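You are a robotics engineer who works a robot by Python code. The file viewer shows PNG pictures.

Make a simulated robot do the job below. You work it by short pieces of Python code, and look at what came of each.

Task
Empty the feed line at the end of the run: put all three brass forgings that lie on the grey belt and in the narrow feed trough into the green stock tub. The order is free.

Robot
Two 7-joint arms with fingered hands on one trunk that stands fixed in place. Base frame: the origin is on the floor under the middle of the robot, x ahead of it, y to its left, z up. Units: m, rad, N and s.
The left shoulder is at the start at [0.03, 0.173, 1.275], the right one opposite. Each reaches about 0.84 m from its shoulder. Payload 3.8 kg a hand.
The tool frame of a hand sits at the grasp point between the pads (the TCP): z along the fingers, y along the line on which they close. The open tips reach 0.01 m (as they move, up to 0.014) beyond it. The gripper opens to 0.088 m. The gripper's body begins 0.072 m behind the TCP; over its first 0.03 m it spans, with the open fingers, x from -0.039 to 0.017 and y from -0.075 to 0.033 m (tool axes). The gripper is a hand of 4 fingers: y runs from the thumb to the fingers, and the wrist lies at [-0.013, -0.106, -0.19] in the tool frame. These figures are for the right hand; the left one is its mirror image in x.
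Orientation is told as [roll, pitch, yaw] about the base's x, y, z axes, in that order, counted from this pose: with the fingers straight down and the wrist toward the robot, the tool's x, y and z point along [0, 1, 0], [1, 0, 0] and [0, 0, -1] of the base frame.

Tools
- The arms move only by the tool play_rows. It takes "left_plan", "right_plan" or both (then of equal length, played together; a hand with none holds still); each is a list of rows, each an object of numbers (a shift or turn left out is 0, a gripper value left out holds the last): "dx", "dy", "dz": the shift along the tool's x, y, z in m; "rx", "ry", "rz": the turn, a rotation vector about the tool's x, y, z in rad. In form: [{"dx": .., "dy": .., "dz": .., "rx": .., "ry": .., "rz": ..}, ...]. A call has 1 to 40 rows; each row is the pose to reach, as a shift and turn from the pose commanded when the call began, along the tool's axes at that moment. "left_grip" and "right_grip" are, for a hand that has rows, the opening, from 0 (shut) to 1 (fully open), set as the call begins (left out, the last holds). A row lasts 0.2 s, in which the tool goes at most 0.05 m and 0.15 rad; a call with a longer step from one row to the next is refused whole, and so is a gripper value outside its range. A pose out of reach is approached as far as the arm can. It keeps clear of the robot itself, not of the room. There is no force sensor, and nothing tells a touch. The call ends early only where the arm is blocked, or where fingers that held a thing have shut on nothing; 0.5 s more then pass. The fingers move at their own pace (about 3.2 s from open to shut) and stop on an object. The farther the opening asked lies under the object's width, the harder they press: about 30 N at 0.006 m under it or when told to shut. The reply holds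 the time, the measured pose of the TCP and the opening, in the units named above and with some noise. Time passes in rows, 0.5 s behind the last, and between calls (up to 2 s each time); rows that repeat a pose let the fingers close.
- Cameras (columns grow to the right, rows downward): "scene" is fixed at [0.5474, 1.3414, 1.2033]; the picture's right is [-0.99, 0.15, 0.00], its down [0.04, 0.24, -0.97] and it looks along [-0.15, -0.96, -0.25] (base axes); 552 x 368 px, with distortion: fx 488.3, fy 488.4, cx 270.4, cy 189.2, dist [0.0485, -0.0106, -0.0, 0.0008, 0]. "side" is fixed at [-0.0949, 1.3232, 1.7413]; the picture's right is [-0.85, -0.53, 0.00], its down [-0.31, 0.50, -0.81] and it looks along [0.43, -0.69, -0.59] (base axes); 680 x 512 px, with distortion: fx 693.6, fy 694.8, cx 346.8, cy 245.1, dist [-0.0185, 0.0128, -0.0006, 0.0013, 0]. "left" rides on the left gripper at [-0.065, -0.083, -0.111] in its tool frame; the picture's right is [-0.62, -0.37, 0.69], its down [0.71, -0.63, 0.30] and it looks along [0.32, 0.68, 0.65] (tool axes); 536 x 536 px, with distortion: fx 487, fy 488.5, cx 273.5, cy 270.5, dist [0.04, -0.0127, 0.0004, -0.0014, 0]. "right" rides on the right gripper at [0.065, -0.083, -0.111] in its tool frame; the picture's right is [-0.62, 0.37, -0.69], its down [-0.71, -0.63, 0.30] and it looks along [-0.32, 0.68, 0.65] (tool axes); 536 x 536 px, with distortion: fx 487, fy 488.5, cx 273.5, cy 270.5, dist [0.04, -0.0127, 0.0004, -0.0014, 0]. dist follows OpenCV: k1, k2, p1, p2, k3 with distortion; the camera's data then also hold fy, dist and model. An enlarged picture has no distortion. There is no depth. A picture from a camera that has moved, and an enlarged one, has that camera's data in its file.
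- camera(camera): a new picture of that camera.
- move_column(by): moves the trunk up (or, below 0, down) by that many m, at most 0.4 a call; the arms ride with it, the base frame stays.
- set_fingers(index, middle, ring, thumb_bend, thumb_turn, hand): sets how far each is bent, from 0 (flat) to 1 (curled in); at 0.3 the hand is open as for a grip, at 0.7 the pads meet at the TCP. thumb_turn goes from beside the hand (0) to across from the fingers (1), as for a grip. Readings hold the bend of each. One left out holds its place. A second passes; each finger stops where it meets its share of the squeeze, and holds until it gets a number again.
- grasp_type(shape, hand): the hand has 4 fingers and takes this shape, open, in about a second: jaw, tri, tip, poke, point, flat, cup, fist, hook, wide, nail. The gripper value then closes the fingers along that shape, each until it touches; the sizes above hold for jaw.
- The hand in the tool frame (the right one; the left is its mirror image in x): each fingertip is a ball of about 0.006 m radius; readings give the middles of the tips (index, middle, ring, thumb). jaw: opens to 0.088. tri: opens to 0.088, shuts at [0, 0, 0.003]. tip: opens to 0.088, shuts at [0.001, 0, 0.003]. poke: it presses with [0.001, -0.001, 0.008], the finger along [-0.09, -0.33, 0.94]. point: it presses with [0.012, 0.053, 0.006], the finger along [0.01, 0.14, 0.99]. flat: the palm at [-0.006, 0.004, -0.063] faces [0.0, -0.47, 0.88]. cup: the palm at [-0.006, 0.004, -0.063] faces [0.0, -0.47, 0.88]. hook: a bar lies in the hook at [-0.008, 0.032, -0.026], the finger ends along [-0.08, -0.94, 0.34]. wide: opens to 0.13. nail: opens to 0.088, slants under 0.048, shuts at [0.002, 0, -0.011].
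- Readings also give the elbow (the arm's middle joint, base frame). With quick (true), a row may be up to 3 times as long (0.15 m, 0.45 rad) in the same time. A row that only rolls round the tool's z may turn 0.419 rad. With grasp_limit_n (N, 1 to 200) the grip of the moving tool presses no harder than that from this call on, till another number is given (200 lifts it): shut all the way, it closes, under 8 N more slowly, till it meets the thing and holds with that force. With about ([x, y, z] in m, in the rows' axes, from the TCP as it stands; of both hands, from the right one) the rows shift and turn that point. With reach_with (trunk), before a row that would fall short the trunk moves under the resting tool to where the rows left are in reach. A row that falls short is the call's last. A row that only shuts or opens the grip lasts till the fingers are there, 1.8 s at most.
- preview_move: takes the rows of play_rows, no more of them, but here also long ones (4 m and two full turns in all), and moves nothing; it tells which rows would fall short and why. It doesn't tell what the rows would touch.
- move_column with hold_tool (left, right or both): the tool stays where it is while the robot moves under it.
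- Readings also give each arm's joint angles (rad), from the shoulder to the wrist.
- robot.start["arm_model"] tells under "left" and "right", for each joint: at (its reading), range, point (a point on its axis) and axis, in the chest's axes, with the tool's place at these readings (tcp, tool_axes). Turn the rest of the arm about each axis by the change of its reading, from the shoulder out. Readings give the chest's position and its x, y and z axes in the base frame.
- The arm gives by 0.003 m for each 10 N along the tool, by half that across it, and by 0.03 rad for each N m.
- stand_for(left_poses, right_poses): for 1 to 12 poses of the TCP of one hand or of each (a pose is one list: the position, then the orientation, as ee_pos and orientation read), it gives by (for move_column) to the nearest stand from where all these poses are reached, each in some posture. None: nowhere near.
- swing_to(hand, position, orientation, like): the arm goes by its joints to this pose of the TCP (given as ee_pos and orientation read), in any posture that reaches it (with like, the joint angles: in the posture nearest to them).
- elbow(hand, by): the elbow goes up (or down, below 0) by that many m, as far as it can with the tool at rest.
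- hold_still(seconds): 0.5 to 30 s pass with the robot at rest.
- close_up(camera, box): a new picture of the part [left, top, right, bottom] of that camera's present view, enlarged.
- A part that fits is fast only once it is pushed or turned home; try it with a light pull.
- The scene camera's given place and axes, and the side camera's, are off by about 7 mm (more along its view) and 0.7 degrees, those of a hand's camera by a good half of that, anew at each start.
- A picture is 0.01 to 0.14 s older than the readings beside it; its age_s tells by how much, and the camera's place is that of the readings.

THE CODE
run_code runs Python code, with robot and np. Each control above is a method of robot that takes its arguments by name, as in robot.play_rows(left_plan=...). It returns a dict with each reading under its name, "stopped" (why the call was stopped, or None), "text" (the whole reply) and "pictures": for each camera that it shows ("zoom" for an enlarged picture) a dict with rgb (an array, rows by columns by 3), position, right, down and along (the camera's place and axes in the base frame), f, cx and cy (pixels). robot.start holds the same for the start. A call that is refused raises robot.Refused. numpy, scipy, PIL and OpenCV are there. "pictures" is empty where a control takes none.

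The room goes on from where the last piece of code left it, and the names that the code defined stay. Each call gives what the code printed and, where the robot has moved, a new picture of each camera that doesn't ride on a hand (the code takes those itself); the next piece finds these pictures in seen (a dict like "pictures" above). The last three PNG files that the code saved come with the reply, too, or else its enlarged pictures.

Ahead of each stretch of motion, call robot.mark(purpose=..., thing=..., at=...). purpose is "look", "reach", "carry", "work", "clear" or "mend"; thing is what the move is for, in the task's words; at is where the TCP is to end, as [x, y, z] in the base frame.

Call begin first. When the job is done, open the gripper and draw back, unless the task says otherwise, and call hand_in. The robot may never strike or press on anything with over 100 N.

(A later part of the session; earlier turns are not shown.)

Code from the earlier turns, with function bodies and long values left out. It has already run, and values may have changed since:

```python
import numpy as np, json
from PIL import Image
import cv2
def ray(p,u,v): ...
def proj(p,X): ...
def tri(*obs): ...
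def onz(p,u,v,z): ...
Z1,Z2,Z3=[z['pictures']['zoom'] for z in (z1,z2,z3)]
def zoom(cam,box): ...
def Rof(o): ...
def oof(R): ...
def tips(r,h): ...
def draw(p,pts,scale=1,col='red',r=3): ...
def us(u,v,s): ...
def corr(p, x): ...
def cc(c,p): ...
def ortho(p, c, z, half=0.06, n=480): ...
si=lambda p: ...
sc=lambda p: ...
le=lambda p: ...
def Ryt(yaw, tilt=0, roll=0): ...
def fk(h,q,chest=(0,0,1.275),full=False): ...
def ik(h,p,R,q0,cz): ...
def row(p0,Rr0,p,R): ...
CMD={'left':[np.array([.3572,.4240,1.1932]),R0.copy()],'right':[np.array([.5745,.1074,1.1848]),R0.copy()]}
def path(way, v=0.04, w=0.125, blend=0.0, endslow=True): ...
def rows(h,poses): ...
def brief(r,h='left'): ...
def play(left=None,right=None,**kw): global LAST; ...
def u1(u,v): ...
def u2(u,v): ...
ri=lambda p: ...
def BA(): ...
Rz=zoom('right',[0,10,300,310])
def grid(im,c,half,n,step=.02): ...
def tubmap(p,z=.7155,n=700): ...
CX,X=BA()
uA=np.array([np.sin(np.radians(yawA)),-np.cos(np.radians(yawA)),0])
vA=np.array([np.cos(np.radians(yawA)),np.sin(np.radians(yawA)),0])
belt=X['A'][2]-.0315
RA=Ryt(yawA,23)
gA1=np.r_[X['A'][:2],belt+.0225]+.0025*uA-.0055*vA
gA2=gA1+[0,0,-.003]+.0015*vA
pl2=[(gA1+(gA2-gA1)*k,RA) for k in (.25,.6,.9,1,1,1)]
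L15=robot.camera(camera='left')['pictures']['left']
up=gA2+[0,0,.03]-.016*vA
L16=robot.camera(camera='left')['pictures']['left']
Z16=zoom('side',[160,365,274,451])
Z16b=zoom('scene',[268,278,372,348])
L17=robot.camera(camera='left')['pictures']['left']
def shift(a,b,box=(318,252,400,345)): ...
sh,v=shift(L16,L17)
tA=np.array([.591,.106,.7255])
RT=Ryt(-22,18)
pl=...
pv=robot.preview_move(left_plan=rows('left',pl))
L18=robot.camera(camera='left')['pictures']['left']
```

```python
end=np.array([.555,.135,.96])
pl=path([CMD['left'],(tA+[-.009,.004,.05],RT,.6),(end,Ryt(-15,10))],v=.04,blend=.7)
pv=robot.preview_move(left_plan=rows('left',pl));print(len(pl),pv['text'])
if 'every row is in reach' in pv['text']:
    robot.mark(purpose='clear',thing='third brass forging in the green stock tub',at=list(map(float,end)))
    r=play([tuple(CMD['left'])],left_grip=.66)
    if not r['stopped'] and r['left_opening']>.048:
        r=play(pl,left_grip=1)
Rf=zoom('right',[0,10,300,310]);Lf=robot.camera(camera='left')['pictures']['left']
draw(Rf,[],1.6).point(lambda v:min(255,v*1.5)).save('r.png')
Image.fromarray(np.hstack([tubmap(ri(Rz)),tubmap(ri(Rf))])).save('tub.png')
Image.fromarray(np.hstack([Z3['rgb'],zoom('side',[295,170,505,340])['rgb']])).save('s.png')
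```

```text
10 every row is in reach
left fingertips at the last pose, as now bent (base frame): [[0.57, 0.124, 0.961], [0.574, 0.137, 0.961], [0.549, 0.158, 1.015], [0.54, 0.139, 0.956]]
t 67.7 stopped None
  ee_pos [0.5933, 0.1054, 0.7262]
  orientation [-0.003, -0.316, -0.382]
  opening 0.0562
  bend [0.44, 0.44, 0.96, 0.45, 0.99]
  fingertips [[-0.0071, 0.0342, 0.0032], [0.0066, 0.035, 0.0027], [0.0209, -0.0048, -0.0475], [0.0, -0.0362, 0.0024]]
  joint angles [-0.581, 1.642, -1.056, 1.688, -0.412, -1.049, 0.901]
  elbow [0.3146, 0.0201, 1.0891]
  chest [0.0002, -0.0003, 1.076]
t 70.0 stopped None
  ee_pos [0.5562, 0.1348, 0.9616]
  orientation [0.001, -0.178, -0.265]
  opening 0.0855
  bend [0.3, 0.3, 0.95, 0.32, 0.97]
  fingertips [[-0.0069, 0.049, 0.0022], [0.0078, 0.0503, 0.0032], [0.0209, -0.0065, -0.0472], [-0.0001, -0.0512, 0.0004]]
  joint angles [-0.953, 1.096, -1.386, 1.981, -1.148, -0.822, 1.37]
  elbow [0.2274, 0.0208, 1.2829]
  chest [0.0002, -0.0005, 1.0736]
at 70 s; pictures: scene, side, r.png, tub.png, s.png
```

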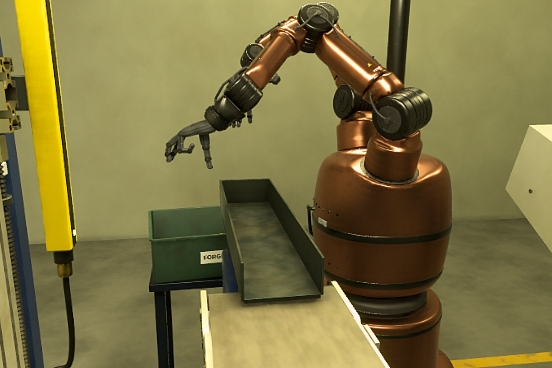

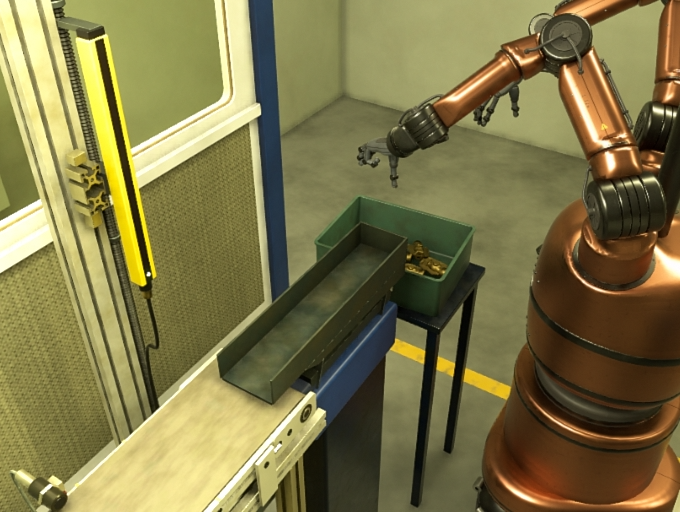

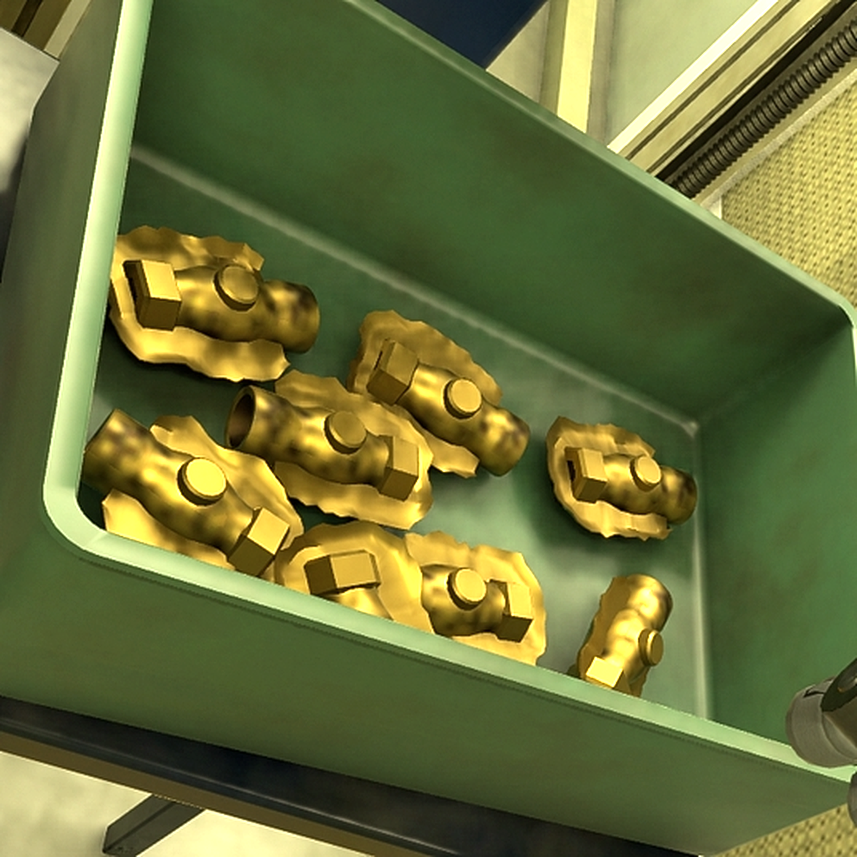

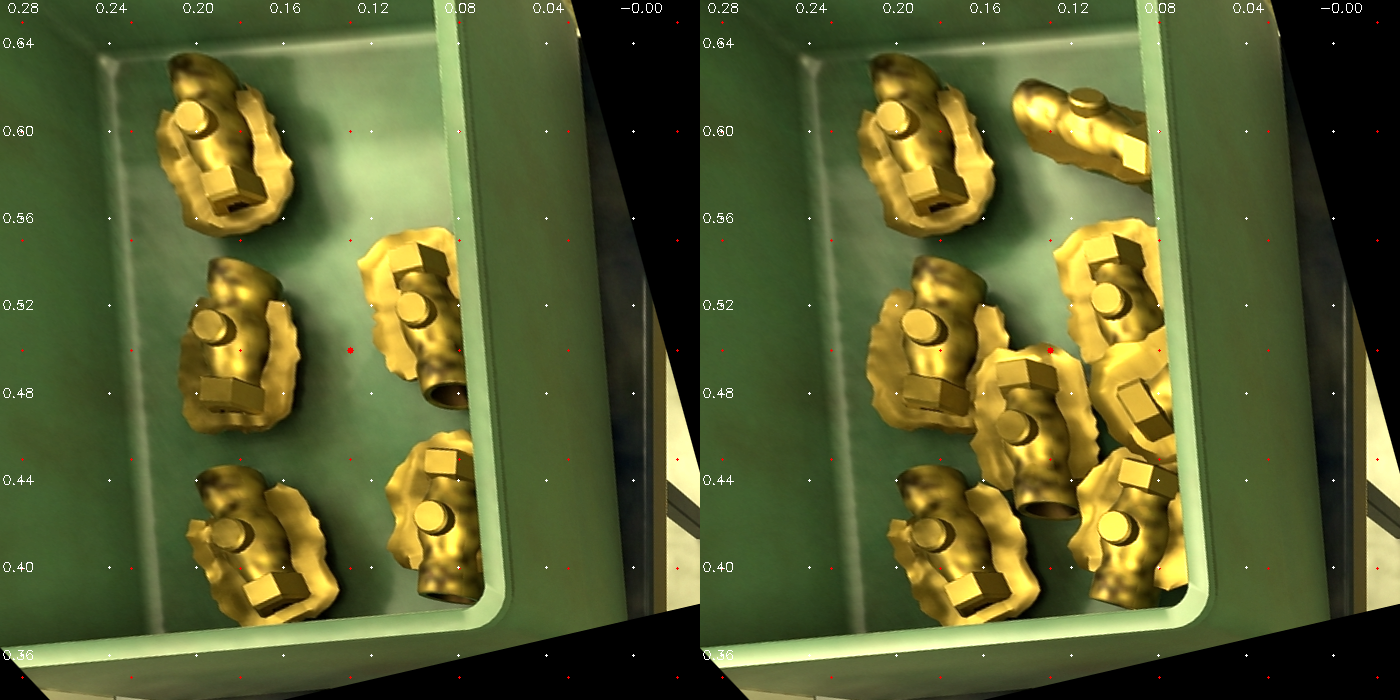

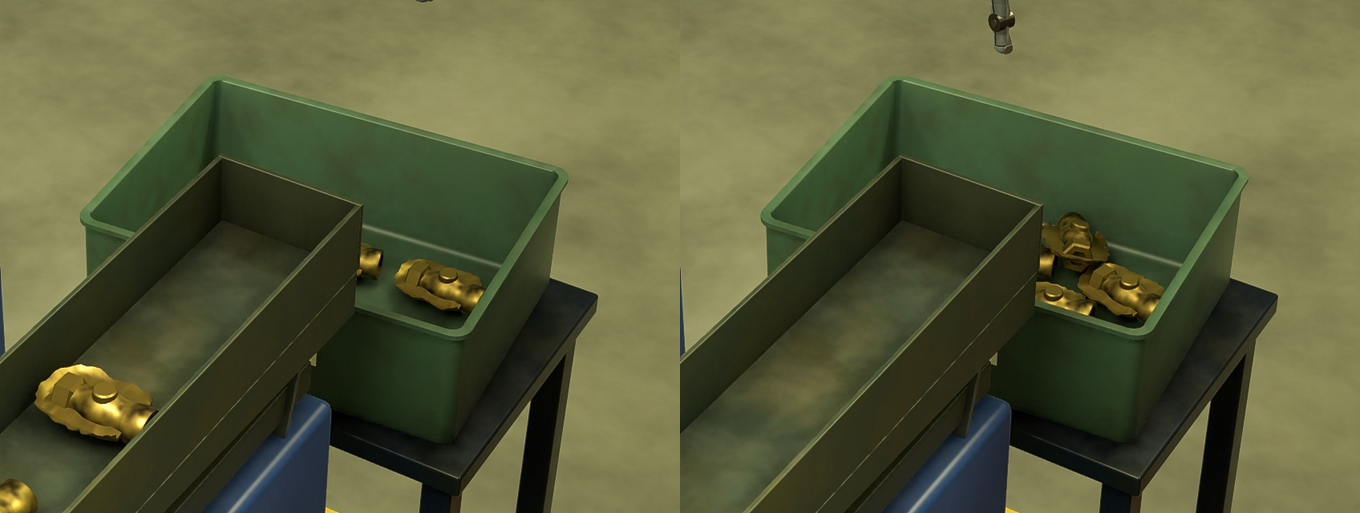

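Request:
hand_in()

```text
Handed in.
```

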